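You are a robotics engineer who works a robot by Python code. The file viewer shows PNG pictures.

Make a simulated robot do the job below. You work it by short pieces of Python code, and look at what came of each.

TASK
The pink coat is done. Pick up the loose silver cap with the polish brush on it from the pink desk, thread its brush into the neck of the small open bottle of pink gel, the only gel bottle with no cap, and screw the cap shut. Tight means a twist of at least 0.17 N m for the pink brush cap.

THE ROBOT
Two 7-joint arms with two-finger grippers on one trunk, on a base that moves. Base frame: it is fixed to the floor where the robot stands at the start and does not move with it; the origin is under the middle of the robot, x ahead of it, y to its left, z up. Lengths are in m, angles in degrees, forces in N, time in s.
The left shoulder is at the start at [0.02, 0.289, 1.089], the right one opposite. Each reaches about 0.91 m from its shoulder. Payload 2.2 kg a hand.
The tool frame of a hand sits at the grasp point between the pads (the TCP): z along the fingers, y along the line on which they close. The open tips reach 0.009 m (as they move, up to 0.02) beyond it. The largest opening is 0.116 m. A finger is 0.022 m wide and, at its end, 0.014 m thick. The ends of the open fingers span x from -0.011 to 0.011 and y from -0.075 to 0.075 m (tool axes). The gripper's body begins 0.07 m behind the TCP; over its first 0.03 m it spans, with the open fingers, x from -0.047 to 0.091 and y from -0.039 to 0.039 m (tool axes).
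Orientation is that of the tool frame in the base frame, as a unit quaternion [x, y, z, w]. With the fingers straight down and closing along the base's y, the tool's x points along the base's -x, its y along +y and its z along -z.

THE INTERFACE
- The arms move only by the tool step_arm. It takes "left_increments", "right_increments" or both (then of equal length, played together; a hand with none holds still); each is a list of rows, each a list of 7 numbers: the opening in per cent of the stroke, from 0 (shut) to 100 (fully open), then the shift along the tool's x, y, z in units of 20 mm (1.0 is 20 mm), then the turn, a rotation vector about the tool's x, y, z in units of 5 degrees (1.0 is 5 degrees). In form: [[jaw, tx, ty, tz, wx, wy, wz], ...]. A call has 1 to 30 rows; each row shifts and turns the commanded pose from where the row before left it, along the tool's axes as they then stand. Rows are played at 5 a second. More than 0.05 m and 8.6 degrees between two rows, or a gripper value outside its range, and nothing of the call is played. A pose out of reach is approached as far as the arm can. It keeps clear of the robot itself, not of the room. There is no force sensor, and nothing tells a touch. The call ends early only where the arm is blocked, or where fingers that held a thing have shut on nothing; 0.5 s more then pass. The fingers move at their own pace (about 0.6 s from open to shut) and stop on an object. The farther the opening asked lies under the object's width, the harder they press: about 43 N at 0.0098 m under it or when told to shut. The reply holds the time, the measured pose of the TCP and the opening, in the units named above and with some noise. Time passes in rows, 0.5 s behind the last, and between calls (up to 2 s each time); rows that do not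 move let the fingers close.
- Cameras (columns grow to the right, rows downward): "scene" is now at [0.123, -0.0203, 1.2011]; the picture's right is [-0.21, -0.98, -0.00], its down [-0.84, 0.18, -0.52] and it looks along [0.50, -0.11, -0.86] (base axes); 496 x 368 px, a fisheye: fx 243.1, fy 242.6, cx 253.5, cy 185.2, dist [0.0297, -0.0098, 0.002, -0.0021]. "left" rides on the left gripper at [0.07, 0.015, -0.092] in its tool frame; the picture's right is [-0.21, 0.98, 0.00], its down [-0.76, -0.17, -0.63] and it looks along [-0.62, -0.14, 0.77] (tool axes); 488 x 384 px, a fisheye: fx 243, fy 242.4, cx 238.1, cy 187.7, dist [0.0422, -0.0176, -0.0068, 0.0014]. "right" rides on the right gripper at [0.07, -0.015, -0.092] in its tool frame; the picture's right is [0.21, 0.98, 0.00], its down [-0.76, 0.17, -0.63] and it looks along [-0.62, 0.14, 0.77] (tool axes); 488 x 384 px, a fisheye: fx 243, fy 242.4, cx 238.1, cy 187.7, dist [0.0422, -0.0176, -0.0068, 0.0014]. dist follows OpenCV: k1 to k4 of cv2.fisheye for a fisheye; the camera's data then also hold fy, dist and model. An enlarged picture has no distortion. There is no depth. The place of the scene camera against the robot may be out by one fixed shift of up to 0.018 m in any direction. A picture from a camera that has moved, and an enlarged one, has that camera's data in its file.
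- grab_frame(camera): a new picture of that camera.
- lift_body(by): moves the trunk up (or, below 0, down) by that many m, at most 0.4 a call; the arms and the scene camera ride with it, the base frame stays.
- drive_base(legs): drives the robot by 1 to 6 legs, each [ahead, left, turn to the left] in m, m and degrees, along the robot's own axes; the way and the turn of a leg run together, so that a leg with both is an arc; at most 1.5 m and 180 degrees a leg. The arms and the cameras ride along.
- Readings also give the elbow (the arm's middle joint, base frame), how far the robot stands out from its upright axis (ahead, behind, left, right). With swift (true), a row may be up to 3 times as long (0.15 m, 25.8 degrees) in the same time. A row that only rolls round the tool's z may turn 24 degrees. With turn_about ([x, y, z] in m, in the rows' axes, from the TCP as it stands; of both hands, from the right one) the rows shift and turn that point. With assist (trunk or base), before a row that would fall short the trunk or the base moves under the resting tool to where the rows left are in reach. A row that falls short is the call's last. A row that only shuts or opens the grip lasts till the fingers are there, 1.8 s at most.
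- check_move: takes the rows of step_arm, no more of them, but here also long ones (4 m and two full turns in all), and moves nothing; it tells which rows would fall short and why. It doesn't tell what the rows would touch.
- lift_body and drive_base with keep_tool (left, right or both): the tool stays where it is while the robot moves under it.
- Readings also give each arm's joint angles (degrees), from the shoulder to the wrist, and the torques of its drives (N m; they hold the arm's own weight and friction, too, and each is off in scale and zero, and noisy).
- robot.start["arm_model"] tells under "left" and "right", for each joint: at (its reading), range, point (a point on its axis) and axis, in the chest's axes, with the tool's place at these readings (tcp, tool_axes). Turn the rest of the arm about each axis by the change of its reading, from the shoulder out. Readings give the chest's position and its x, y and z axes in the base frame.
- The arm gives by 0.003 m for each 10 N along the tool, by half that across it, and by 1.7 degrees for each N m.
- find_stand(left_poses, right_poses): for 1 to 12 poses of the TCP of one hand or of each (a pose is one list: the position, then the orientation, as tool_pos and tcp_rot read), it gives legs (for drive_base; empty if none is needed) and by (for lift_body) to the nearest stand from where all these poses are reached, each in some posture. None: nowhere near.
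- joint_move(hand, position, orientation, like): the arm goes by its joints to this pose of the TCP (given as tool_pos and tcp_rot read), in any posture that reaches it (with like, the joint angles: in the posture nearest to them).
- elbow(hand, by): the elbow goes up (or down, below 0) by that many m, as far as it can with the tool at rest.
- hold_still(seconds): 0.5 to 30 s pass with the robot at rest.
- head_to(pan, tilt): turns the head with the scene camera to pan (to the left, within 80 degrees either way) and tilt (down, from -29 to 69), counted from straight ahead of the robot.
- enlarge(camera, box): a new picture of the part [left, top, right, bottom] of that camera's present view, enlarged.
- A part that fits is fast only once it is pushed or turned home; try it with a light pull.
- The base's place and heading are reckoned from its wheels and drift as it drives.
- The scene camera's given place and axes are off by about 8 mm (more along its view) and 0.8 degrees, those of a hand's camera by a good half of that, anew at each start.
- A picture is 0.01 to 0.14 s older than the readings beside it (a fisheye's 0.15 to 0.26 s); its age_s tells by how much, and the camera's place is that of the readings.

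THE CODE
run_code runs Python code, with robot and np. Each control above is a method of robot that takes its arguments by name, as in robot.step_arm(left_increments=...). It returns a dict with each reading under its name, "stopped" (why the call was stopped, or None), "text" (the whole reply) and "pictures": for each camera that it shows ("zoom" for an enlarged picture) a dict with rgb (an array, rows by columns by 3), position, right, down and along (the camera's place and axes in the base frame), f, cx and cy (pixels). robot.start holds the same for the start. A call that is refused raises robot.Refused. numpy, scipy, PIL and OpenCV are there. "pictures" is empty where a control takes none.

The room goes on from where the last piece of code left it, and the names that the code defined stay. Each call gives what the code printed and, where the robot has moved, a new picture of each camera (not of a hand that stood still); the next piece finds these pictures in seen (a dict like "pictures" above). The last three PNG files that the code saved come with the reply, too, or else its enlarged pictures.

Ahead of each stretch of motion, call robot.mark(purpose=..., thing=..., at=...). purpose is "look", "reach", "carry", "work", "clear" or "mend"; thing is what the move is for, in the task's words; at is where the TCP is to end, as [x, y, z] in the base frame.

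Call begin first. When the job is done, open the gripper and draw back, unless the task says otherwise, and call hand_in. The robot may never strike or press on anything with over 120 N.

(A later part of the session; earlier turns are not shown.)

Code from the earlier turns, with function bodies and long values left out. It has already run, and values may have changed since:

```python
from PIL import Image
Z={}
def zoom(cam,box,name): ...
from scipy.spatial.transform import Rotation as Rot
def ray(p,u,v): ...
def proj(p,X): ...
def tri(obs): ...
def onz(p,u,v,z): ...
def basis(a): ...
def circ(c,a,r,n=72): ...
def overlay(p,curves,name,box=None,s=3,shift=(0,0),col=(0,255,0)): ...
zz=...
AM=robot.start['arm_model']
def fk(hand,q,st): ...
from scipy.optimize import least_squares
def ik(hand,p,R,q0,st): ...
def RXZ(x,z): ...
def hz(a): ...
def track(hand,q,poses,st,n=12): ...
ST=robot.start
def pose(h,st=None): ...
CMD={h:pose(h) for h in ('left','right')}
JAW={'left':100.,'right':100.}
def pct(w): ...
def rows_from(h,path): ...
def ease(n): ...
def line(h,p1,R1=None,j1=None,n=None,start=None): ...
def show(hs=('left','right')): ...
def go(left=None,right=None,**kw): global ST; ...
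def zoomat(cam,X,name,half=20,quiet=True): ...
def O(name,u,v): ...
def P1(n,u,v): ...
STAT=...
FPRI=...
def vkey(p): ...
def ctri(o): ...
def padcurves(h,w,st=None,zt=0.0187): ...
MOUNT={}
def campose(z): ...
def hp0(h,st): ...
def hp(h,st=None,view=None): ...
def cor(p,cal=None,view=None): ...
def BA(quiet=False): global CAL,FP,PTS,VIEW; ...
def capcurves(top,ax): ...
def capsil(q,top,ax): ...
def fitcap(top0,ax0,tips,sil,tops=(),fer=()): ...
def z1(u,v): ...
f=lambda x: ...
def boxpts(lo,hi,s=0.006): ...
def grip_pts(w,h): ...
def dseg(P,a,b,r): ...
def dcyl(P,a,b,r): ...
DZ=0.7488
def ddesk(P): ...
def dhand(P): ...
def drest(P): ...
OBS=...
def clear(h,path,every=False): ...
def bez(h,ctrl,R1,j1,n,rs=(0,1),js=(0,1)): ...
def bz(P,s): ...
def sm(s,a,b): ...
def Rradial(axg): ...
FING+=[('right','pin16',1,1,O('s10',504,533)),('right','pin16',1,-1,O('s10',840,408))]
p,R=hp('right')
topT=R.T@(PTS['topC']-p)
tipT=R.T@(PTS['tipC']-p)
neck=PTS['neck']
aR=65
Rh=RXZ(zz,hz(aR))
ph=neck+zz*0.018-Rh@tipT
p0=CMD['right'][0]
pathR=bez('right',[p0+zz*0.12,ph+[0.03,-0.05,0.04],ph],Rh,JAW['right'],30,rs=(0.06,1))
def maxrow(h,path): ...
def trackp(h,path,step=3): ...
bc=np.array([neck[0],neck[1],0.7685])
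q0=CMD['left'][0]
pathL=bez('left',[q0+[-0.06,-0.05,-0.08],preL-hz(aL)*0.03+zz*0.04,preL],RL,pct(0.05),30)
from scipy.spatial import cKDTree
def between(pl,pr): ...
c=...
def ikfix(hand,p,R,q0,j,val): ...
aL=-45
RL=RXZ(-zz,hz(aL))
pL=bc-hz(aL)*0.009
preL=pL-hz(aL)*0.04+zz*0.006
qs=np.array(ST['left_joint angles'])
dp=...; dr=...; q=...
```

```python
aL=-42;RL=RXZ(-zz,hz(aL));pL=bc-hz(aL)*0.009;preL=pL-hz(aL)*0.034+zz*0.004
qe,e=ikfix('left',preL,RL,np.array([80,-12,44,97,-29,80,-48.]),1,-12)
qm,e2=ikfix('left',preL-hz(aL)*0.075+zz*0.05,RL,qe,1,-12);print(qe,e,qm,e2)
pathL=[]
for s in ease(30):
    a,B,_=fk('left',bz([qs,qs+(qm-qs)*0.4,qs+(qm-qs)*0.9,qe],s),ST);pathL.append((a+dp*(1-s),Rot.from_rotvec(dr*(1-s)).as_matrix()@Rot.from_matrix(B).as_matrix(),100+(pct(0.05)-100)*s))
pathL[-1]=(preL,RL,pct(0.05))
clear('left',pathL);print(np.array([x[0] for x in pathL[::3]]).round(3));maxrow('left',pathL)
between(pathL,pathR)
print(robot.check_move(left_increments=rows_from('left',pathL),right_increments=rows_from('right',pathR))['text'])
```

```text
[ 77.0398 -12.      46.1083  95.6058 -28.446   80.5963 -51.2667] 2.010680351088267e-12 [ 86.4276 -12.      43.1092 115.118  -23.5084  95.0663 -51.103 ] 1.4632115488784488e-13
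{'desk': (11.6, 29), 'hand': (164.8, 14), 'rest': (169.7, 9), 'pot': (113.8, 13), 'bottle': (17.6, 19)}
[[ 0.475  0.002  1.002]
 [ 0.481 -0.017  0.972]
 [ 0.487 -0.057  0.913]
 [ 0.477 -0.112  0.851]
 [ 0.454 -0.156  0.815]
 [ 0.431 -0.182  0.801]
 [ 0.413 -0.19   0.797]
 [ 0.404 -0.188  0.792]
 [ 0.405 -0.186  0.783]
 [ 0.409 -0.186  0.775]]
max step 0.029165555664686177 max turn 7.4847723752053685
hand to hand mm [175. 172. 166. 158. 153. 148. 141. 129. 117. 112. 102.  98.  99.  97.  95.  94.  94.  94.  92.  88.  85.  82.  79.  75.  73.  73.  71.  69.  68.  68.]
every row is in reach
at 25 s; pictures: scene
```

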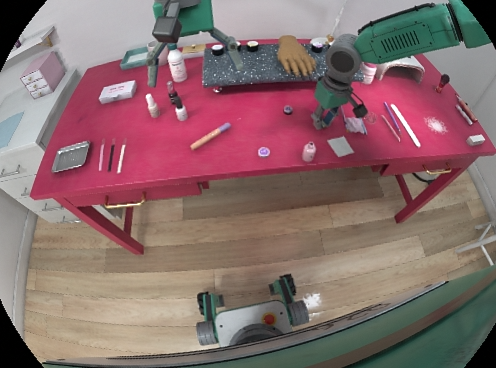

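```python
qm,e2=ikfix('left',preL-hz(aL)*0.095+zz*0.06,RL,qe,1,-12)
pathL=[]
for s in ease(30):
    a,B,_=fk('left',bz([qs,qs+(qm-qs)*0.4+np.array([3,0,0,6,0,0,0]),qs+(qm-qs)*0.9,qe],s),ST);pathL.append((a+dp*(1-s),Rot.from_rotvec(dr*(1-s)).as_matrix()@Rot.from_matrix(B).as_matrix(),100+(pct(0.05)-100)*s))
pathL[-1]=(preL,RL,pct(0.05))
OBS['lid']=lambda P:dcyl(P,PTS['lid'],PTS['lid']-zz*0.008,0.014)
clear('left',pathL);maxrow('left',pathL)
c=robot.check_move(left_increments=rows_from('left',pathL),right_increments=rows_from('right',pathR))['text'];print(c)
if c.startswith('every'):
    robot.mark(purpose='carry',thing='silver cap with the polish brush',at=list(map(float,ph)))
    r=go(left=pathL,right=pathR);print(r['text'])
    zoomat('scene',neck+zz*0.02,'s11',half=32);zoomat('left',neck+zz*0.005,'l11',half=85);zoomat('right',neck+zz*0.04,'r11',half=80);
```

```text
{'desk': (11.6, 29), 'hand': (186.4, 14), 'rest': (190.2, 8), 'pot': (137.0, 13), 'bottle': (20.7, 29), 'lid': (18.4, 13)}
max step 0.028925261197635714 max turn 7.531461829313747
every row is in reach
t 31.8 stopped None chest [0.0039, -0.0032, 1.0893]
left [ 0.4084 -0.1837  0.7743] err mm [-1.5078  3.0978  1.8   ] deg [-0.3491  0.2208 -0.3542] w 0.05 
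  q [78.1, -12.0, 45.4, 96.8, -28.4, 81.4, -50.1] 
  tau [13.25, -2.6, 6.76, -0.6, -0.93, 1.11, 0.13]
right [ 0.4354 -0.2291  0.8712] err mm [-1.2025 -0.8645 -0.2718] deg [ 0.1306 -0.2051  0.2221] w 0.0155 
  q [75.8, 72.8, 67.5, 119.0, 42.4, -31.0, 20.8] 
  tau [12.9, 2.41, 9.14, 3.24, 0.35, -1.2, -0.07]
time: 31.8
left_tool_pos: [0.4084, -0.1837, 0.7743]
left_tcp_rot: [0.253, 0.66, -0.258, 0.659]
left_grip_width: 0.05
left_joint angles: [78.1, -12.0, 45.4, 96.8, -28.4, 81.4, -50.1]
left_joint torques: [13.25, -2.6, 6.76, -0.6, -0.93, 1.11, 0.13]
left_elbow: [0.3576, 0.1894, 0.9979]
right_tool_pos: [0.4354, -0.2291, 0.8712]
right_tcp_rot: [0.594, 0.381, 0.597, -0.381]
right_grip_width: 0.0155
right_joint angles: [75.8, 72.8, 67.5, 119.0, 42.4, -31.0, 20.8]
right_joint torques: [12.9, 2.41, 9.14, 3.24, 0.35, -1.2, -0.07]
right_elbow: [0.1507, -0.6259, 1.0471]
left joints allow a turn about the tool's z of: [130.0, -360.0]
right joints allow a turn about the tool's z of: [170.0, -240.0]
trunk travel left (down, up): [-0.233, 0.257]
robot x, y, heading: [-0.0008, 0.0017, 0.0]
stands out: [0.462, 0.275, 0.353, 0.707]
chest position: [0.0039, -0.0032, 1.0893]
chest axes: [[1.0, 0.0, -0.0034], [0.0, 1.0, 0.0035], [0.0034, -0.0035, 1.0]]
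head pan, tilt: [-12.4, 58.8]
at 32 s; pictures: scene, right, left, s11.png, l11.png, r11.png
```

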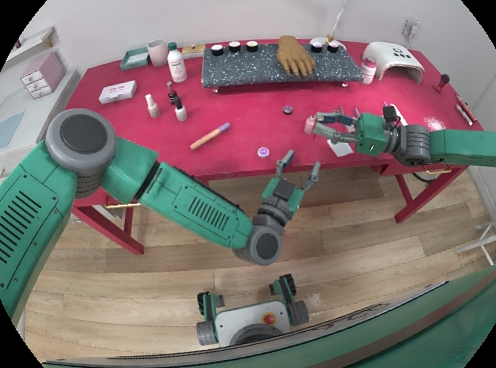

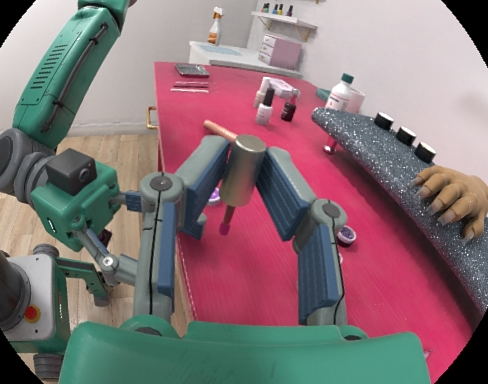

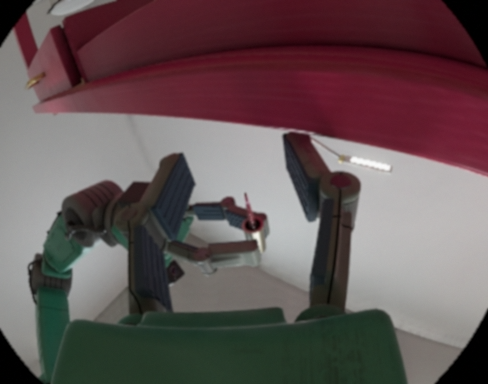

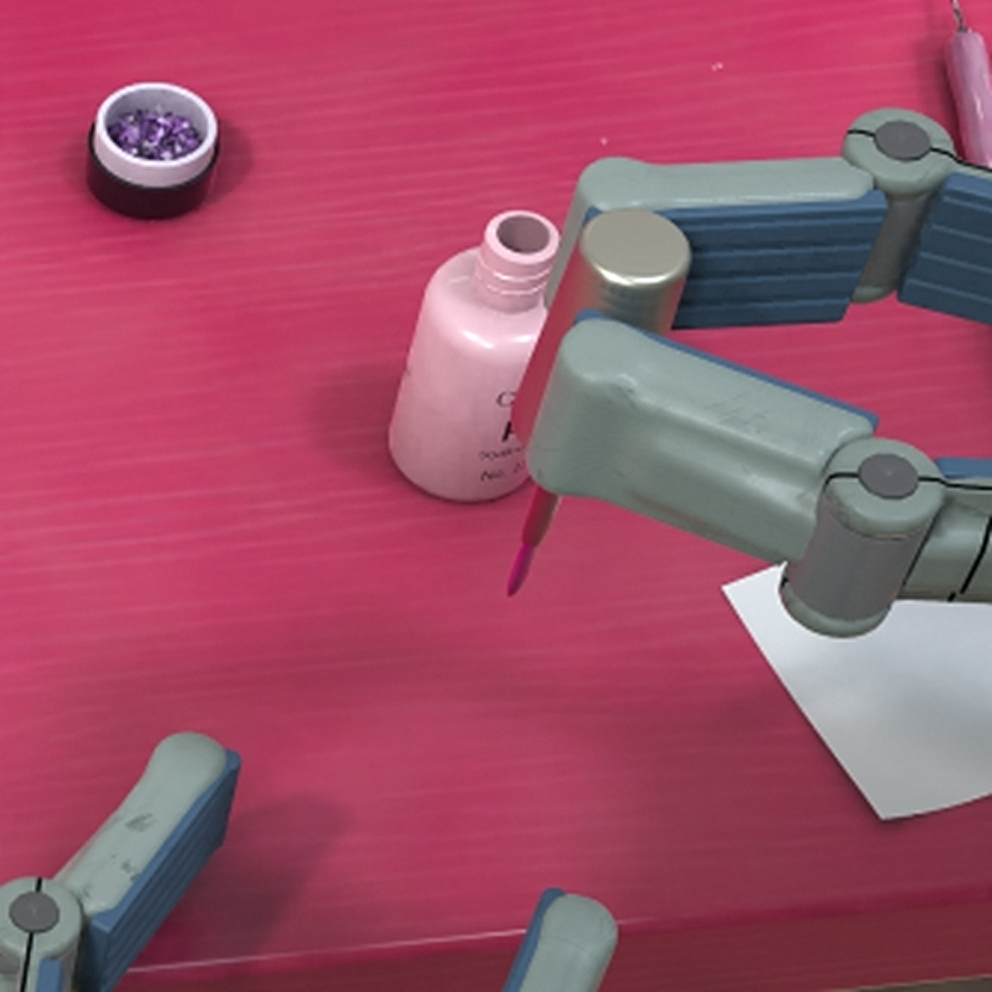

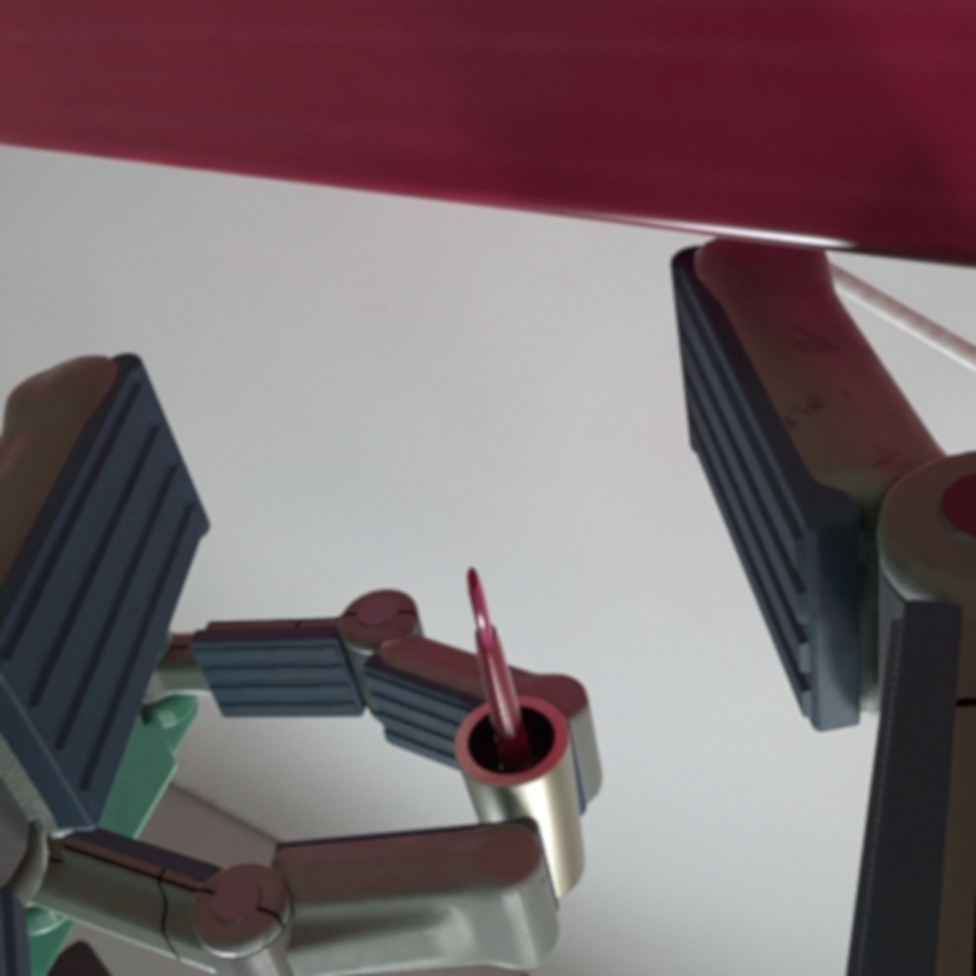

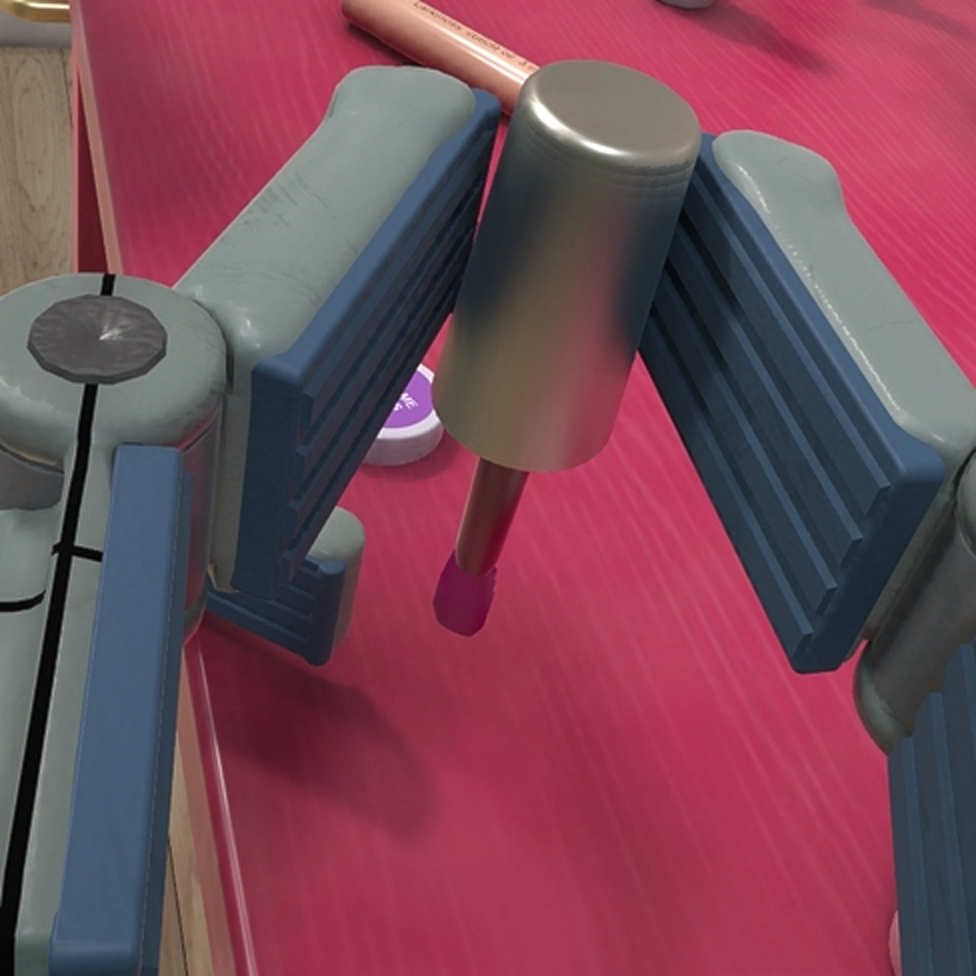

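```python
n2=onz(cor(Z['s11']),*O('s11',524,237)[1:],neck[2]);print(n2,n2-neck)
print('pot',onz(cor(Z['s11']),*O('s11',156,125)[1:],PTS['pot'][2]),PTS['pot'])
zoomat('scene',n2-zz*0.02,'s12',half=20);zoomat('right',n2,'r12',half=80);zoomat('scene',[0.41,-0.19,0.77],'s12b',half=55);
```

```text
[ 0.5235 -0.2527  0.8004] [ 0.0817 -0.0372  0.    ]
pot [ 0.6043 -0.2178  0.7611] [ 0.6042 -0.2179  0.7611]
at 32 s; pictures: s12.png, r12.png, s12b.png
```

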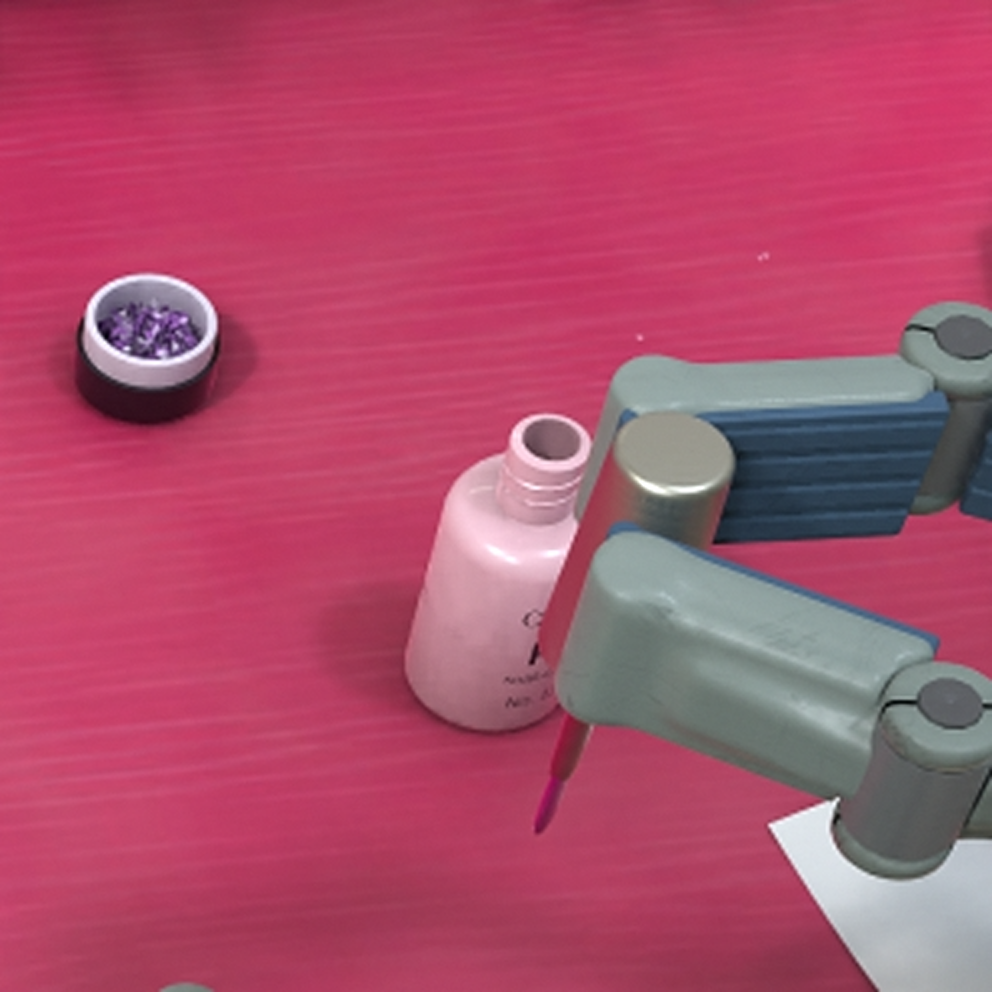

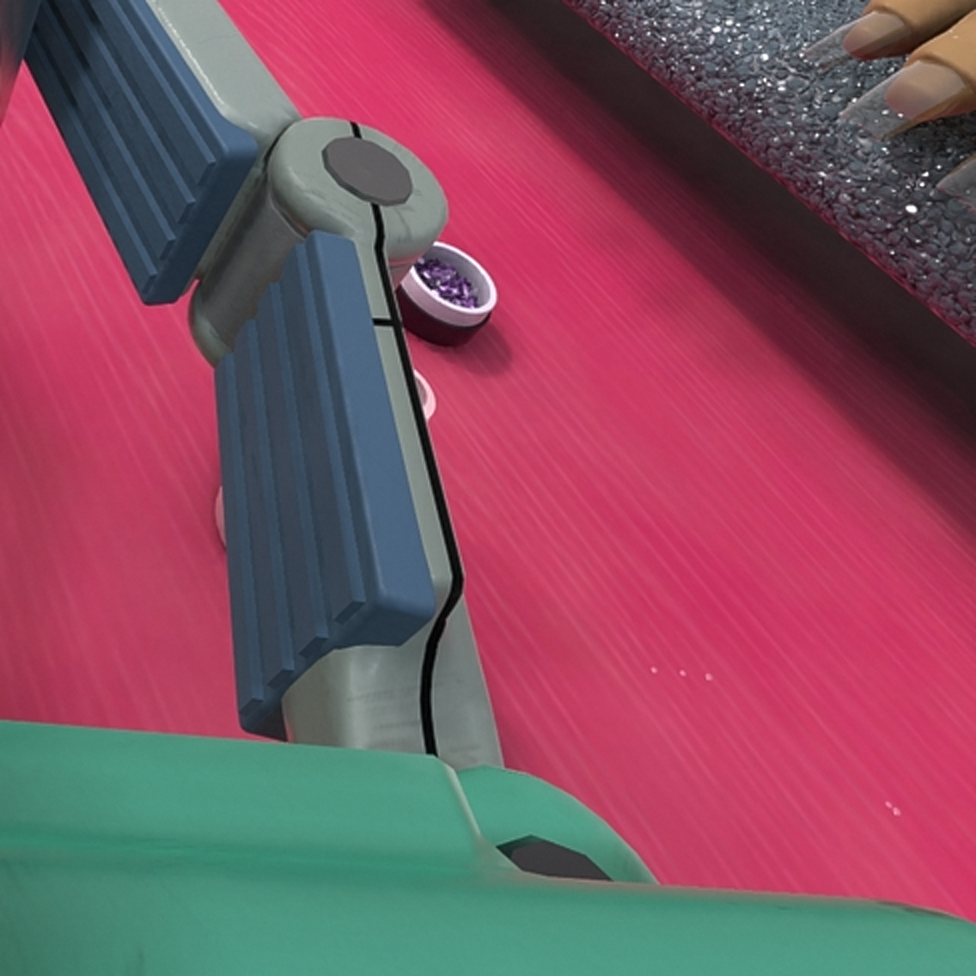

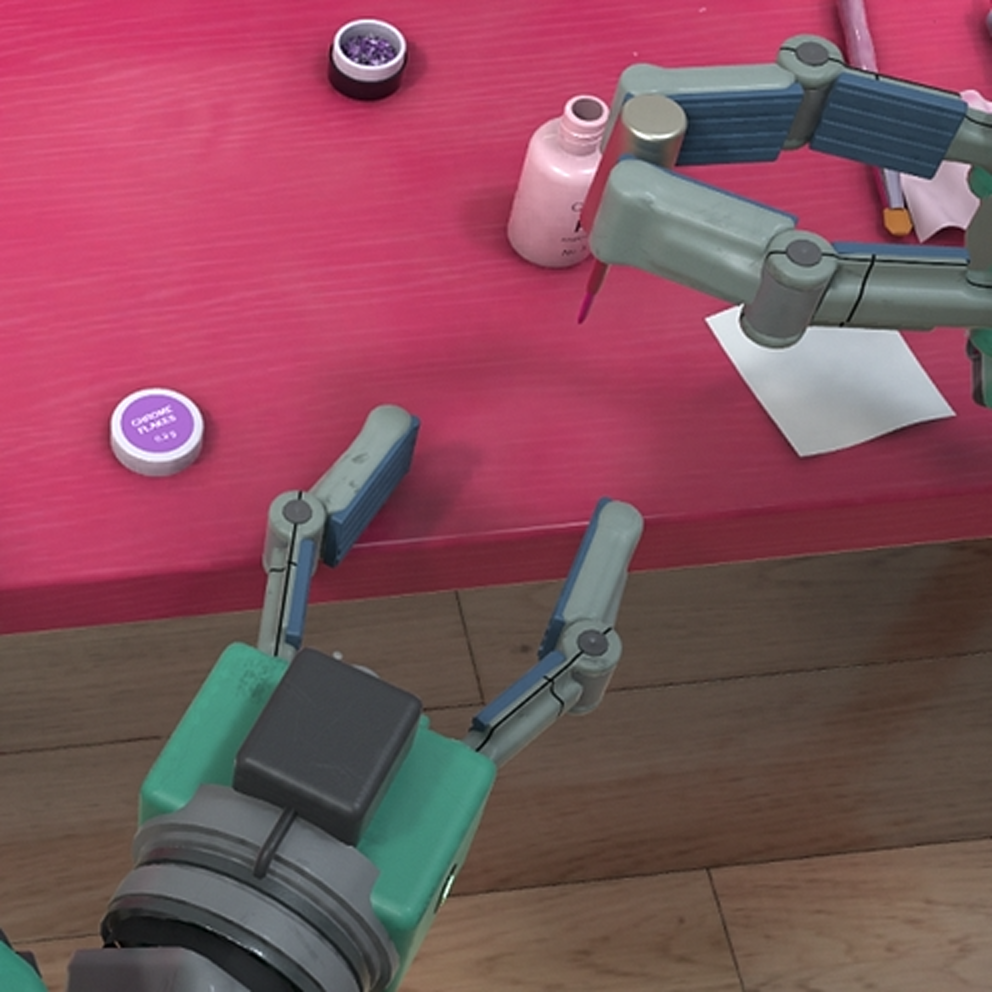

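```python
pl_,Rl_=hp('left')
zoomat('right',pl_+Rl_@[0,0,-0.085],'r12b',half=60)
def box_edges(c,R,h):
    V=np.array([[x,y,z] for x in(-1,1) for y in(-1,1) for z in(-1,1)])*h@R.T+c
    return [V[[i,j]] for i in range(8) for j in range(i) if bin(i^j).count('1')==1]
def gcurves(h,st):
    p,R=hp(h,st);t,Rm=MOUNT[h]
    o=box_edges(p+R@t,R@Rm,np.array([0.015,0.015,0.015]))+box_edges(p+R@[0,0,-0.095],R,np.array([0.025,0.039,0.025]))+box_edges(p+R@[-0.036,0,-0.097],R,np.array([0.011,0.017,0.017]))
    return o
overlay(cor(Z['r12b']),gcurves('left',ST),'o1',s=2);overlay(cor(Z['s12b']),gcurves('left',ST),'o2',[0,200,350,496],s=3)
a=overlay(cor(Z['s2b']),gcurves('left',Z['s2b']['st']),None,[80,0,400,280],s=2);b=overlay(cor(Z['s8']),gcurves('right',Z['s8']['st']),None,[110,0,430,280],s=2)
Image.fromarray(np.hstack([a,b])).save('o3.png')
```

```text
at 32 s; pictures: o1.png, o2.png, o3.png
```

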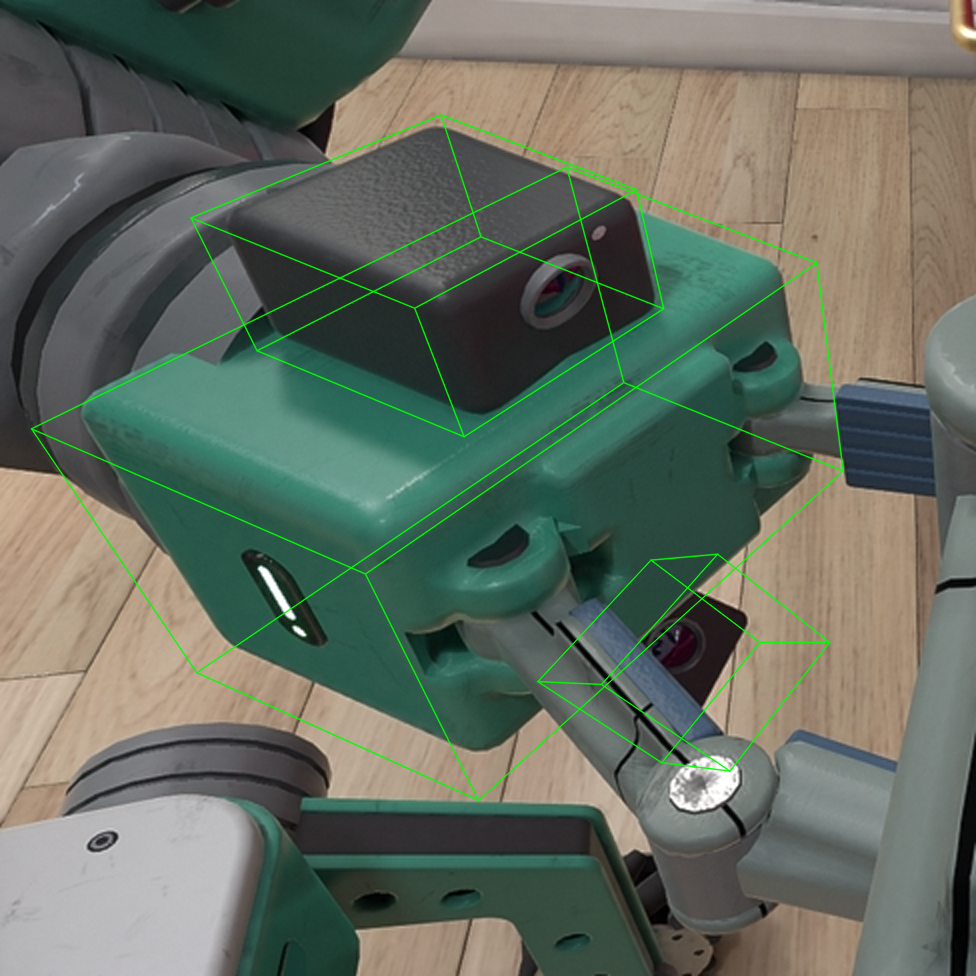

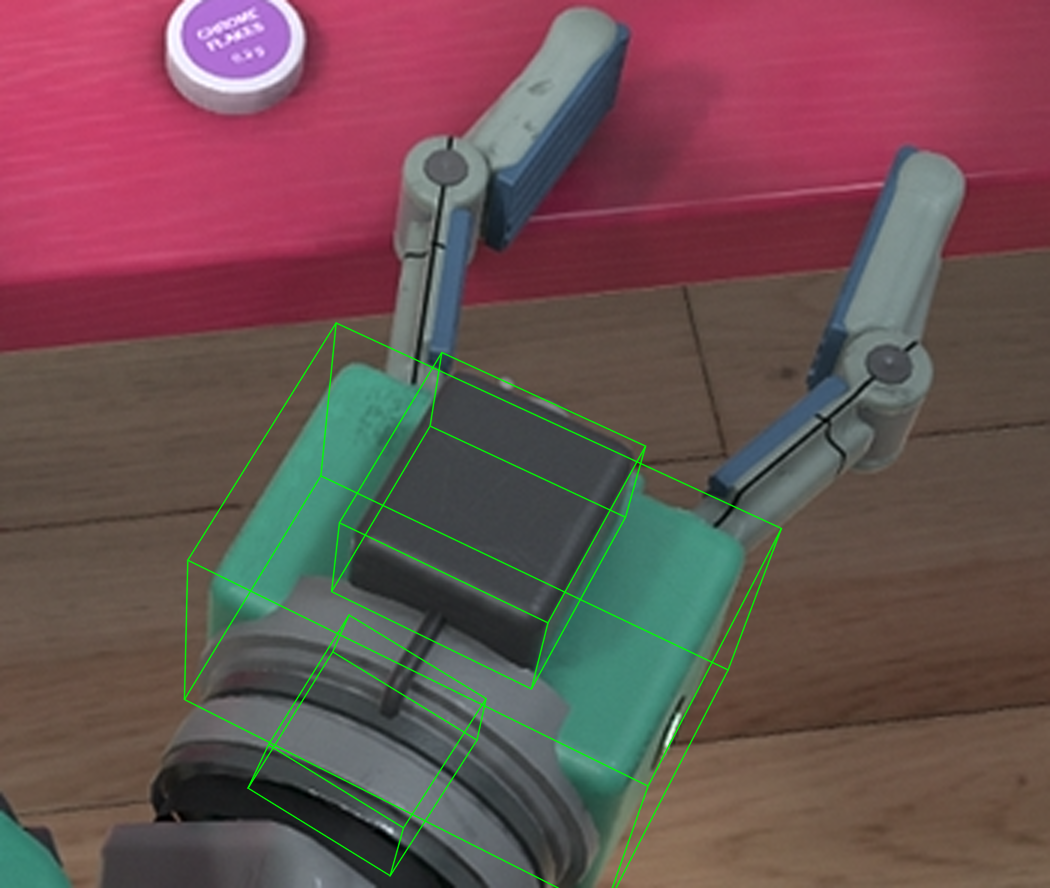

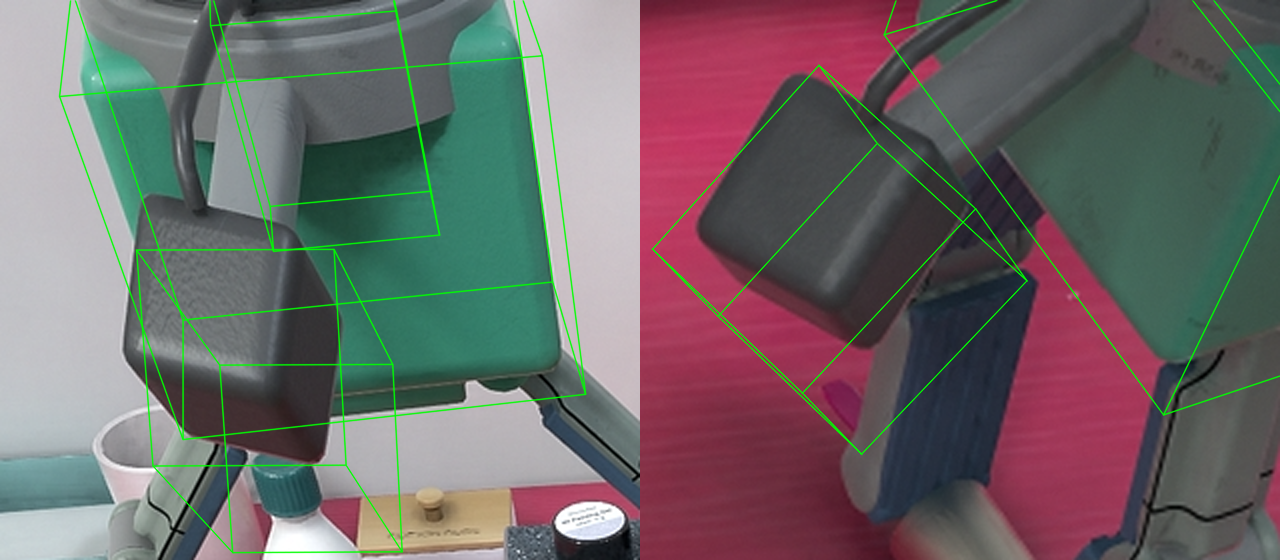

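```python
_gp=grip_pts
def cylpts(z0,z1,r):
    return np.vstack([circ([0,0,z],[0,0,1],r,36) for z in np.linspace(z0,z1,int((z1-z0)/0.006)+2)])
BODY={}
for h in('left','right'):
    t,Rm=MOUNT[h];cb=boxpts([-0.0135,-0.0135,-0.026],[0.0135,0.0135,0.002],0.005)@Rm.T+t
    stalk=np.vstack([circ(np.array([0.07,t[1],-0.11])*(1-s)+np.array([0.03,t[1]*.6,-0.122])*s,[1,0,0],0.008,12) for s in np.linspace(0,1,8)])
    BODY[h]=np.vstack([boxpts([-0.025,-0.038,-0.121],[0.025,0.038,-0.074]),boxpts([-0.014,-0.036,-0.076],[0.014,0.036,-0.066]),boxpts([-0.047,-0.017,-0.114],[-0.025,0.017,-0.079],0.004),cb,stalk,cylpts(-0.16,-0.108,0.035),cylpts(-0.255,-0.16,0.052)])
def grip_pts(w,h): return _gp(w,h)[0],BODY[h]
STAT['neck0']=STAT.pop('neck');PTS['neck0']=PTS['neck'];PTS['neck']=n2;neck=n2
OBS['bottle']=lambda P:np.minimum(dcyl(P,neck-zz*0.011,neck-zz*0.052,0.0138),dcyl(P,neck,neck-zz*0.012,0.0062))
a_=onz(cor(Z['z2']),292,397,DZ+0.006);b_=onz(cor(Z['z2']),425,314,DZ+0.006);print('pen',a_,b_)
OBS['pen']=lambda P:dseg(P,a_,b_,0.007)
CMD['left']=hp('left');CMD['right']=hp('right');print(CMD['left'][0],CMD['right'][0])
aL=-76;al=np.radians(32);zv=hz(aL)*np.cos(al)-zz*np.sin(al);RL=RXZ(-zz,zv)
pL=np.array([neck[0],neck[1],0.778])-zv*0.015;preL=pL-hz(aL)*0.012+zz*0.004
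clear('left',[(pL,RL,pct(0.027))])
aR=55;Rh=RXZ(zz,hz(aR));ph=neck+zz*0.012-Rh@tipT
print('screw');between([(pL,RL,pct(0.027))]*12,[(neck+zz*0.030,RXZ(-hz(a),-zz),pct(0.016)) for a in range(0,360,30)])
print('insert');between([(pL,RL,pct(0.027))]*2,[(ph-zz*0.056,Rh,pct(w)) for w in(0.016,0.03)]);clear('right',[(ph-zz*0.056,Rh,pct(0.03))])
q0=CMD['left'][0]
pathL=bez('left',[q0+[0.01,-0.005,0.05],preL-hz(aL)*0.04+zz*0.035,preL],RL,pct(0.05),14,rs=(0,0.9))
pathR=line('right',ph,Rh,n=14)
clear('left',pathL,True);maxrow('left',pathL);between(pathL,pathR);clear('right',pathR)
print('brush-left',[round(float(np.linalg.norm(np.vstack(grip_pts(0.05,'left'))@A.T+a-(b+B@tipT),axis=1).min())*1000) for (a,A,_),(b,B,_) in zip(pathL,pathR)])
trackp('left',pathL)
print(robot.check_move(left_increments=rows_from('left',pathL),right_increments=rows_from('right',pathR))['text'])
```

```text
pen [0.5275 0.0499 0.7548] [ 0.5831 -0.0524  0.7548]
[ 0.4092 -0.1844  0.7739] [ 0.4346 -0.2282  0.8709]
{'desk': (7.9, 0), 'hand': (78.5, 0), 'rest': (120.0, 0), 'pot': (45.2, 0), 'bottle': (-0.3, 0), 'lid': (6.3, 0), 'pen': (71.5, 0)}
screw
hand to hand mm [10.  9. 11.  9.  9. 11. 10.  9. 11.  9.  9. 11.]
insert
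hand to hand mm [0. 1.]
{'desk': (8.7, 0), 'hand': (70.2, 0), 'rest': (124.1, 0), 'pot': (69.2, 0), 'bottle': (9.0, 0), 'lid': (113.6, 0), 'pen': (193.7, 0)}
0 {'desk': 15.2, 'hand': 198.6, 'rest': 234.3, 'pot': 148.6, 'bottle': 95.9, 'lid': 37.8, 'pen': 168.6}
1 {'desk': 21.4, 'hand': 194.5, 'rest': 231.8, 'pot': 146.5, 'bottle': 93.1, 'lid': 37.1, 'pen': 166.7}
2 {'desk': 28.9, 'hand': 187.3, 'rest': 226.5, 'pot': 142.2, 'bottle': 88.4, 'lid': 37.2, 'pen': 163.0}
3 {'desk': 36.2, 'hand': 176.2, 'rest': 217.1, 'pot': 134.7, 'bottle': 80.9, 'lid': 39.7, 'pen': 156.7}
4 {'desk': 28.2, 'hand': 162.0, 'rest': 204.2, 'pot': 124.1, 'bottle': 71.5, 'lid': 45.2, 'pen': 148.7}
5 {'desk': 14.6, 'hand': 146.7, 'rest': 189.7, 'pot': 111.8, 'bottle': 61.7, 'lid': 43.6, 'pen': 140.6}
6 {'desk': 9.5, 'hand': 131.0, 'rest': 174.5, 'pot': 98.2, 'bottle': 51.9, 'lid': 29.9, 'pen': 130.6}
7 {'desk': 11.8, 'hand': 115.5, 'rest': 159.4, 'pot': 84.0, 'bottle': 42.2, 'lid': 22.5, 'pen': 112.3}
8 {'desk': 16.4, 'hand': 101.3, 'rest': 145.3, 'pot': 69.6, 'bottle': 32.8, 'lid': 18.5, 'pen': 95.8}
9 {'desk': 20.0, 'hand': 89.9, 'rest': 133.2, 'pot': 55.9, 'bottle': 24.0, 'lid': 16.9, 'pen': 81.6}
10 {'desk': 21.3, 'hand': 83.6, 'rest': 124.7, 'pot': 45.4, 'bottle': 16.6, 'lid': 16.9, 'pen': 71.6}
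11 {'desk': 17.5, 'hand': 81.1, 'rest': 119.9, 'pot': 39.7, 'bottle': 13.2, 'lid': 13.1, 'pen': 68.4}
12 {'desk': 13.6, 'hand': 80.4, 'rest': 117.7, 'pot': 37.5, 'bottle': 11.6, 'lid': 9.6, 'pen': 68.1}
13 {'desk': 11.9, 'hand': 80.4, 'rest': 116.9, 'pot': 36.9, 'bottle': 11.3, 'lid': 8.1, 'pen': 68.3}
{'desk': (9.5, 6), 'hand': (80.4, 12), 'rest': (116.9, 13), 'pot': (36.9, 13), 'bottle': (11.3, 13), 'lid': (8.1, 13), 'pen': (68.1, 12)}
max step 0.014848111171402537 max turn 5.043809398562431
hand to hand mm [71. 66. 59. 52. 46. 42. 40. 39. 40. 42. 45. 47. 49. 49.]
{'desk': (64.7, 12), 'hand': (76.4, 13), 'rest': (133.7, 13), 'pot': (111.6, 13), 'bottle': (54.1, 13), 'lid': (132.7, 3), 'pen': (214.6, 11)}
brush-left [46, 44, 40, 37, 36, 35, 31, 27, 24, 23, 25, 29, 32, 34]
2 [ 83. -10.  46. 100. -26.  74. -50.] 0.0 [ 0.3692  0.1993  1.0274  0.2737 -0.0355  0.8046]
5 [ 94.  -7.  47. 100. -22.  52. -48.] 0.0 [ 0.3792  0.219   1.0943  0.3389 -0.0227  0.8622]
8 [ 97.  -6.  49.  89. -27.  23. -43.] 0.0 [ 0.3799  0.2273  1.1152  0.4198 -0.0284  0.8986]
11 [ 92.  -7.  55.  75. -33.   1. -44.] 0.0 [ 0.3793  0.2198  1.0829  0.4726 -0.0518  0.9055]
13 [ 90.  -8.  56.  72. -33.   1. -44.] 0.0 [ 0.3779  0.2141  1.0745  0.475  -0.0579  0.9   ]
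every row is in reach
at 32 s; pictures: scene
```

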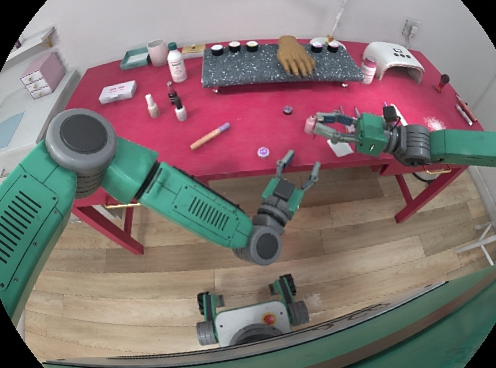

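```python
print('closed bottle top',ctri([(Z['z2'],186,136),O('l2b',620,558)]),'base-coat',ctri([(Z['z2'],101,182),O('l2b',685,523)]))
FR=np.vstack(grip_pts(0.016,'right'));FR2=np.vstack(grip_pts(0.025,'right'));FL=np.vstack(grip_pts(0.0275,'left'))
res=[]
for aR_ in(35,42,50):
    Rh_=RXZ(zz,hz(aR_));ph_=neck-Rh_@tipT;ph_[2]=0.8125
    Q=np.vstack([FR,FR2])@Rh_.T+ph_;T=cKDTree(Q)
    q,e=ik('right',ph_,Rh_,np.array(ST['right_joint angles']),ST);print(aR_,q.round(),ddesk(Q).min())
    for aL_ in(-76,-85,-92,-100):
        for al_,h_ in((32,0.778),(34,0.774),(36,0.770)):
            zv_=hz(aL_)*np.cos(np.radians(al_))-zz*np.sin(np.radians(al_));RL_=RXZ(-zz,zv_);p_=np.array([neck[0],neck[1],h_])-zv_*0.0155
            P=FL@RL_.T+p_;rr=np.hypot(*(P-neck)[:,:2].T)
            S2=np.c_[np.hypot(FR2[:,0],FR2[:,1]),neck[2]+0.031-FR2[:,2]]
            print('  ',aL_,al_,h_,'ins',round(T.query(P)[0].min()*1000,1),'screw',round(cKDTree(S2).query(np.c_[rr,P[:,2]])[0].min()*1000,1),{k:round(float(OBS[k](P).min())*1000) for k in('desk','lid','pen','pot','hand')},ik('left',p_,RL_,np.array([90,-8,56,72,-33,1,-44.]),ST)[0].round() if aR_==35 else '')
```

```text
closed bottle top (array([0.7132, 0.0898, 0.8325]), [0.3, 0.3]) base-coat (array([0.6786, 0.1486, 0.8307]), [0.1, 0.1])
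35 [ 68.  64.  68. 114. 101. -41. -34.] 0.016699999999999937
   -76 32 0.778 ins 0.7 screw 7.7 {'desk': 8, 'lid': 6, 'pen': 71, 'pot': 45, 'hand': 79} [ 89.  -9.  56.  69. -34.  -1. -45.]
   -76 34 0.774 ins 0.7 screw 8.3 {'desk': 10, 'lid': 7, 'pen': 71, 'pot': 44, 'hand': 79} [ 90. -11.  54.  68. -32.  -2. -43.]
   -76 36 0.77 ins 1.5 screw 5.2 {'desk': 10, 'lid': 7, 'pen': 71, 'pot': 42, 'hand': 80} [ 91. -12.  53.  68. -31.  -3. -42.]
   -85 32 0.778 ins 1.2 screw 7.7 {'desk': 8, 'lid': 28, 'pen': 55, 'pot': 39, 'hand': 72} [ 82.  -7.  67.  62. -35. -16. -59.]
   -85 34 0.774 ins 0.9 screw 8.3 {'desk': 10, 'lid': 28, 'pen': 55, 'pot': 37, 'hand': 73} [ 83.  -8.  65.  62. -35. -16. -57.]
   -85 36 0.77 ins 2.3 screw 5.2 {'desk': 10, 'lid': 28, 'pen': 55, 'pot': 35, 'hand': 74} [ 84.  -9.  63.  61. -35. -17. -55.]
   -92 32 0.778 ins 0.6 screw 7.7 {'desk': 8, 'lid': 44, 'pen': 49, 'pot': 35, 'hand': 67} [ 79.  -8.  72.  55. -32. -27. -70.]
   -92 34 0.774 ins 1.4 screw 8.3 {'desk': 10, 'lid': 44, 'pen': 48, 'pot': 33, 'hand': 69} [ 80.  -9.  70.  55. -32. -27. -68.]
   -92 36 0.77 ins 3.5 screw 5.2 {'desk': 10, 'lid': 44, 'pen': 48, 'pot': 31, 'hand': 70} [ 81. -10.  68.  54. -32. -28. -66.]
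   -100 32 0.778 ins 1.1 screw 7.7 {'desk': 8, 'lid': 60, 'pen': 49, 'pot': 32, 'hand': 63} [ 77. -11.  74.  45. -28. -40. -81.]
   -100 34 0.774 ins 2.4 screw 8.3 {'desk': 10, 'lid': 60, 'pen': 48, 'pot': 30, 'hand': 64} [ 78. -12.  72.  44. -28. -40. -79.]
   -100 36 0.77 ins 4.4 screw 5.2 {'desk': 10, 'lid': 59, 'pen': 48, 'pot': 28, 'hand': 65} [ 79. -13.  71.  44. -29. -40. -78.]
42 [ 64.  66.  74. 110.  84. -34. -18.] 0.012685086430663009
   -76 32 0.778 ins 1.0 screw 7.7 {'desk': 8, 'lid': 6, 'pen': 71, 'pot': 45, 'hand': 79} 
   -76 34 0.774 ins 1.4 screw 8.3 {'desk': 10, 'lid': 7, 'pen': 71, 'pot': 44, 'hand': 79} 
   -76 36 0.77 ins 2.3 screw 5.2 {'desk': 10, 'lid': 7, 'pen': 71, 'pot': 42, 'hand': 80} 
   -85 32 0.778 ins 0.6 screw 7.7 {'desk': 8, 'lid': 28, 'pen': 55, 'pot': 39, 'hand': 72} 
   -85 34 0.774 ins 1.4 screw 8.3 {'desk': 10, 'lid': 28, 'pen': 55, 'pot': 37, 'hand': 73} 
   -85 36 0.77 ins 3.5 screw 5.2 {'desk': 10, 'lid': 28, 'pen': 55, 'pot': 35, 'hand': 74} 
   -92 32 0.778 ins 1.0 screw 7.7 {'desk': 8, 'lid': 44, 'pen': 49, 'pot': 35, 'hand': 67} 
   -92 34 0.774 ins 2.2 screw 8.3 {'desk': 10, 'lid': 44, 'pen': 48, 'pot': 33, 'hand': 69} 
   -92 36 0.77 ins 4.2 screw 5.2 {'desk': 10, 'lid': 44, 'pen': 48, 'pot': 31, 'hand': 70} 
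   -100 32 0.778 ins 1.0 screw 7.7 {'desk': 8, 'lid': 60, 'pen': 49, 'pot': 32, 'hand': 63} 
   -100 34 0.774 ins 2.8 screw 8.3 {'desk': 10, 'lid': 60, 'pen': 48, 'pot': 30, 'hand': 64} 
   -100 36 0.77 ins 4.9 screw 5.2 {'desk': 10, 'lid': 59, 'pen': 48, 'pot': 28, 'hand': 65} 
50 [ 64.  66.  75. 105.  63. -33.   3.] 0.011699999999999933
   -76 32 0.778 ins 0.3 screw 7.7 {'desk': 8, 'lid': 6, 'pen': 71, 'pot': 45, 'hand': 79} 
   -76 34 0.774 ins 1.1 screw 8.3 {'desk': 10, 'lid': 7, 'pen': 71, 'pot': 44, 'hand': 79} 
   -76 36 0.77 ins 3.3 screw 5.2 {'desk': 10, 'lid': 7, 'pen': 71, 'pot': 42, 'hand': 80} 
   -85 32 0.778 ins 1.1 screw 7.7 {'desk': 8, 'lid': 28, 'pen': 55, 'pot': 39, 'hand': 72} 
   -85 34 0.774 ins 2.4 screw 8.3 {'desk': 10, 'lid': 28, 'pen': 55, 'pot': 37, 'hand': 73} 
   -85 36 0.77 ins 4.4 screw 5.2 {'desk': 10, 'lid': 28, 'pen': 55, 'pot': 35, 'hand': 74} 
   -92 32 0.778 ins 1.0 screw 7.7 {'desk': 8, 'lid': 44, 'pen': 49, 'pot': 35, 'hand': 67} 
   -92 34 0.774 ins 2.8 screw 8.3 {'desk': 10, 'lid': 44, 'pen': 48, 'pot': 33, 'hand': 69} 
   -92 36 0.77 ins 4.9 screw 5.2 {'desk': 10, 'lid': 44, 'pen': 48, 'pot': 31, 'hand': 70} 
   -100 32 0.778 ins 1.5 screw 7.7 {'desk': 8, 'lid': 60, 'pen': 49, 'pot': 32, 'hand': 63} 
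   -100 34 0.774 ins 2.9 screw 8.3 {'desk': 10, 'lid': 60, 'pen': 48, 'pot': 30, 'hand': 64} 
   -100 36 0.77 ins 5.1 screw 5.2 {'desk': 10, 'lid': 59, 'pen': 48, 'pot': 28, 'hand': 65}
at 32 s; pictures: none, as the robot has not moved
```

```python
aL=-90;al=np.radians(34);zv=hz(aL)*np.cos(al)-zz*np.sin(al);RL=RXZ(-zz,zv)
pL=np.array([neck[0],neck[1],0.7725])-zv*0.0152;preL=pL-zv*0.012
aR=46;Rh=RXZ(zz,hz(aR));ph=neck+zz*0.012-Rh@tipT
q0=CMD['left'][0]
pathL=bez('left',[q0+[0.0,0.0,0.065],preL-hz(aL)*0.035+zz*0.04,preL],RL,pct(0.05),16,rs=(0,0.9))
pathR=line('right',ph,Rh,n=12);pathR+=[pathR[-1]]*4
clear('left',pathL,True);maxrow('left',pathL);between(pathL,pathR);clear('right',pathR)
print('brush-left',[round(float(np.linalg.norm(np.vstack(grip_pts(0.05,'left'))@A.T+a-(b+B@tipT),axis=1).min())*1000) for (a,A,_),(b,B,_) in zip(pathL,pathR)])
trackp('left',pathL,2)
print(robot.check_move(left_increments=rows_from('left',pathL),right_increments=rows_from('right',pathR))['text'])
```

```text
0 {'desk': 15.3, 'hand': 199.1, 'rest': 234.8, 'pot': 149.1, 'bottle': 96.4, 'lid': 38.1, 'pen': 168.8}
1 {'desk': 21.5, 'hand': 196.3, 'rest': 233.6, 'pot': 148.2, 'bottle': 94.9, 'lid': 38.2, 'pen': 167.7}
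2 {'desk': 29.6, 'hand': 191.2, 'rest': 230.6, 'pot': 146.1, 'bottle': 91.9, 'lid': 39.4, 'pen': 165.4}
3 {'desk': 38.5, 'hand': 183.0, 'rest': 224.4, 'pot': 141.5, 'bottle': 86.5, 'lid': 42.5, 'pen': 161.2}
4 {'desk': 33.5, 'hand': 170.6, 'rest': 213.8, 'pot': 133.3, 'bottle': 78.2, 'lid': 48.4, 'pen': 154.7}
5 {'desk': 19.2, 'hand': 156.6, 'rest': 200.9, 'pot': 122.8, 'bottle': 68.8, 'lid': 49.1, 'pen': 147.5}
6 {'desk': 11.4, 'hand': 141.4, 'rest': 186.5, 'pot': 110.4, 'bottle': 58.8, 'lid': 35.0, 'pen': 130.9}
7 {'desk': 13.0, 'hand': 125.6, 'rest': 171.6, 'pot': 96.9, 'bottle': 48.7, 'lid': 27.2, 'pen': 110.7}
8 {'desk': 18.2, 'hand': 110.3, 'rest': 156.8, 'pot': 82.7, 'bottle': 39.3, 'lid': 23.3, 'pen': 91.5}
9 {'desk': 22.8, 'hand': 96.4, 'rest': 143.2, 'pot': 68.6, 'bottle': 30.5, 'lid': 22.3, 'pen': 74.0}
10 {'desk': 25.4, 'hand': 85.5, 'rest': 129.4, 'pot': 55.4, 'bottle': 22.7, 'lid': 26.4, 'pen': 58.8}
11 {'desk': 26.2, 'hand': 78.2, 'rest': 116.8, 'pot': 44.3, 'bottle': 16.1, 'lid': 34.6, 'pen': 46.5}
12 {'desk': 24.9, 'hand': 69.5, 'rest': 109.6, 'pot': 38.1, 'bottle': 12.0, 'lid': 41.1, 'pen': 41.0}
13 {'desk': 19.7, 'hand': 66.7, 'rest': 107.0, 'pot': 34.7, 'bottle': 11.2, 'lid': 40.3, 'pen': 40.7}
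14 {'desk': 16.1, 'hand': 65.9, 'rest': 106.1, 'pot': 33.0, 'bottle': 11.2, 'lid': 39.6, 'pen': 41.5}
15 {'desk': 14.6, 'hand': 65.8, 'rest': 105.9, 'pot': 32.5, 'bottle': 11.2, 'lid': 39.3, 'pen': 42.1}
{'desk': (11.4, 6), 'hand': (65.8, 15), 'rest': (105.9, 15), 'pot': (32.5, 15), 'bottle': (11.2, 13), 'lid': (22.3, 9), 'pen': (40.7, 13)}
max step 0.01503282581498316 max turn 5.4974489164619955
hand to hand mm [71. 66. 59. 52. 45. 41. 38. 37. 38. 41. 45. 47. 48. 49. 46. 45.]
{'desk': (64.7, 11), 'hand': (77.3, 11), 'rest': (134.5, 11), 'pot': (113.1, 11), 'bottle': (54.1, 11), 'lid': (132.3, 3), 'pen': (212.4, 10)}
brush-left [47, 45, 43, 43, 43, 42, 41, 39, 36, 32, 28, 26, 29, 32, 34, 35]
1 [ 80. -11.  46.  98. -27.  78. -50.] 0.0 [ 0.3641  0.1939  1.0094  0.262  -0.0388  0.7874]
3 [ 87.  -9.  46. 102. -26.  69. -50.] 0.0 [ 0.3741  0.2065  1.0483  0.2855 -0.026   0.8202]
5 [ 94.  -7.  46. 101. -27.  53. -46.] 0.0 [ 0.3797  0.2217  1.0957  0.3338 -0.0145  0.859 ]
7 [ 97.  -5.  47.  95. -33.  34. -40.] 0.0 [ 0.381   0.235   1.1165  0.3917 -0.0124  0.8872]
9 [ 92.  -1.  57.  84. -47.   9. -38.] 0.0 [ 0.3845  0.2578  1.0842  0.4513 -0.0205  0.9054]
11 [ 82.  -1.  72.  70. -48. -17. -51.] 0.0 [ 0.3788  0.2519  1.0293  0.5046 -0.0392  0.914 ]
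13 [ 79.  -4.  75.  61. -46. -26. -57.] 0.0 [ 0.3728  0.23    1.0134  0.5229 -0.0537  0.9089]
15 [ 78.  -5.  75.  60. -46. -26. -57.] 0.0 [ 0.3706  0.224   1.0085  0.5235 -0.0581  0.9038]
every row is in reach
at 32 s; pictures: scene
```

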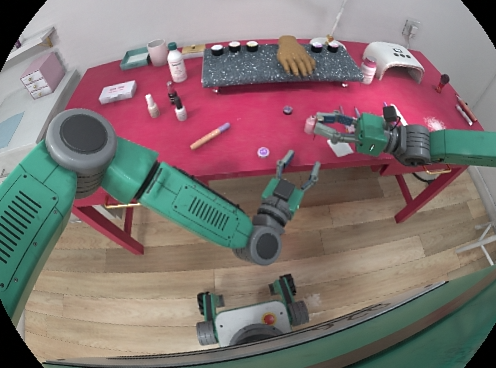

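```python
robot.mark(purpose='carry',thing='silver cap with the polish brush',at=list(map(float,ph)))
r=go(left=pathL,right=pathR)
zoomat('scene',neck+zz*0.015,'s13',half=36);zoomat('left',neck+zz*0.012,'l13',half=100);zoomat('right',neck+zz*0.02,'r13',half=80);
```

```text
t 35.3 stopped None chest [0.0044, -0.0038, 1.0867]
left [ 0.5241 -0.2306  0.7874] err mm [ 0.5651 -0.4031 -0.31  ] deg [0.1507 0.1142 0.2147] w 0.05 
  q [77.0, -4.3, 78.3, 61.6, -54.2, -26.9, -51.9] 
  tau [18.17, -3.26, 7.09, -0.21, 0.32, 0.99, 0.08]
right [ 0.5151 -0.2644  0.8638] err mm [ 0.6624 -1.3909 -1.6718] deg [ 0.2124 -0.0858  0.0994] w 0.0155 
  q [65.7, 70.7, 80.5, 115.0, 76.5, -25.7, -8.6] 
  tau [14.56, 4.21, 9.65, 2.84, -0.15, -1.33, 0.0]
at 35 s; pictures: scene, right, left, s13.png, l13.png, r13.png
```

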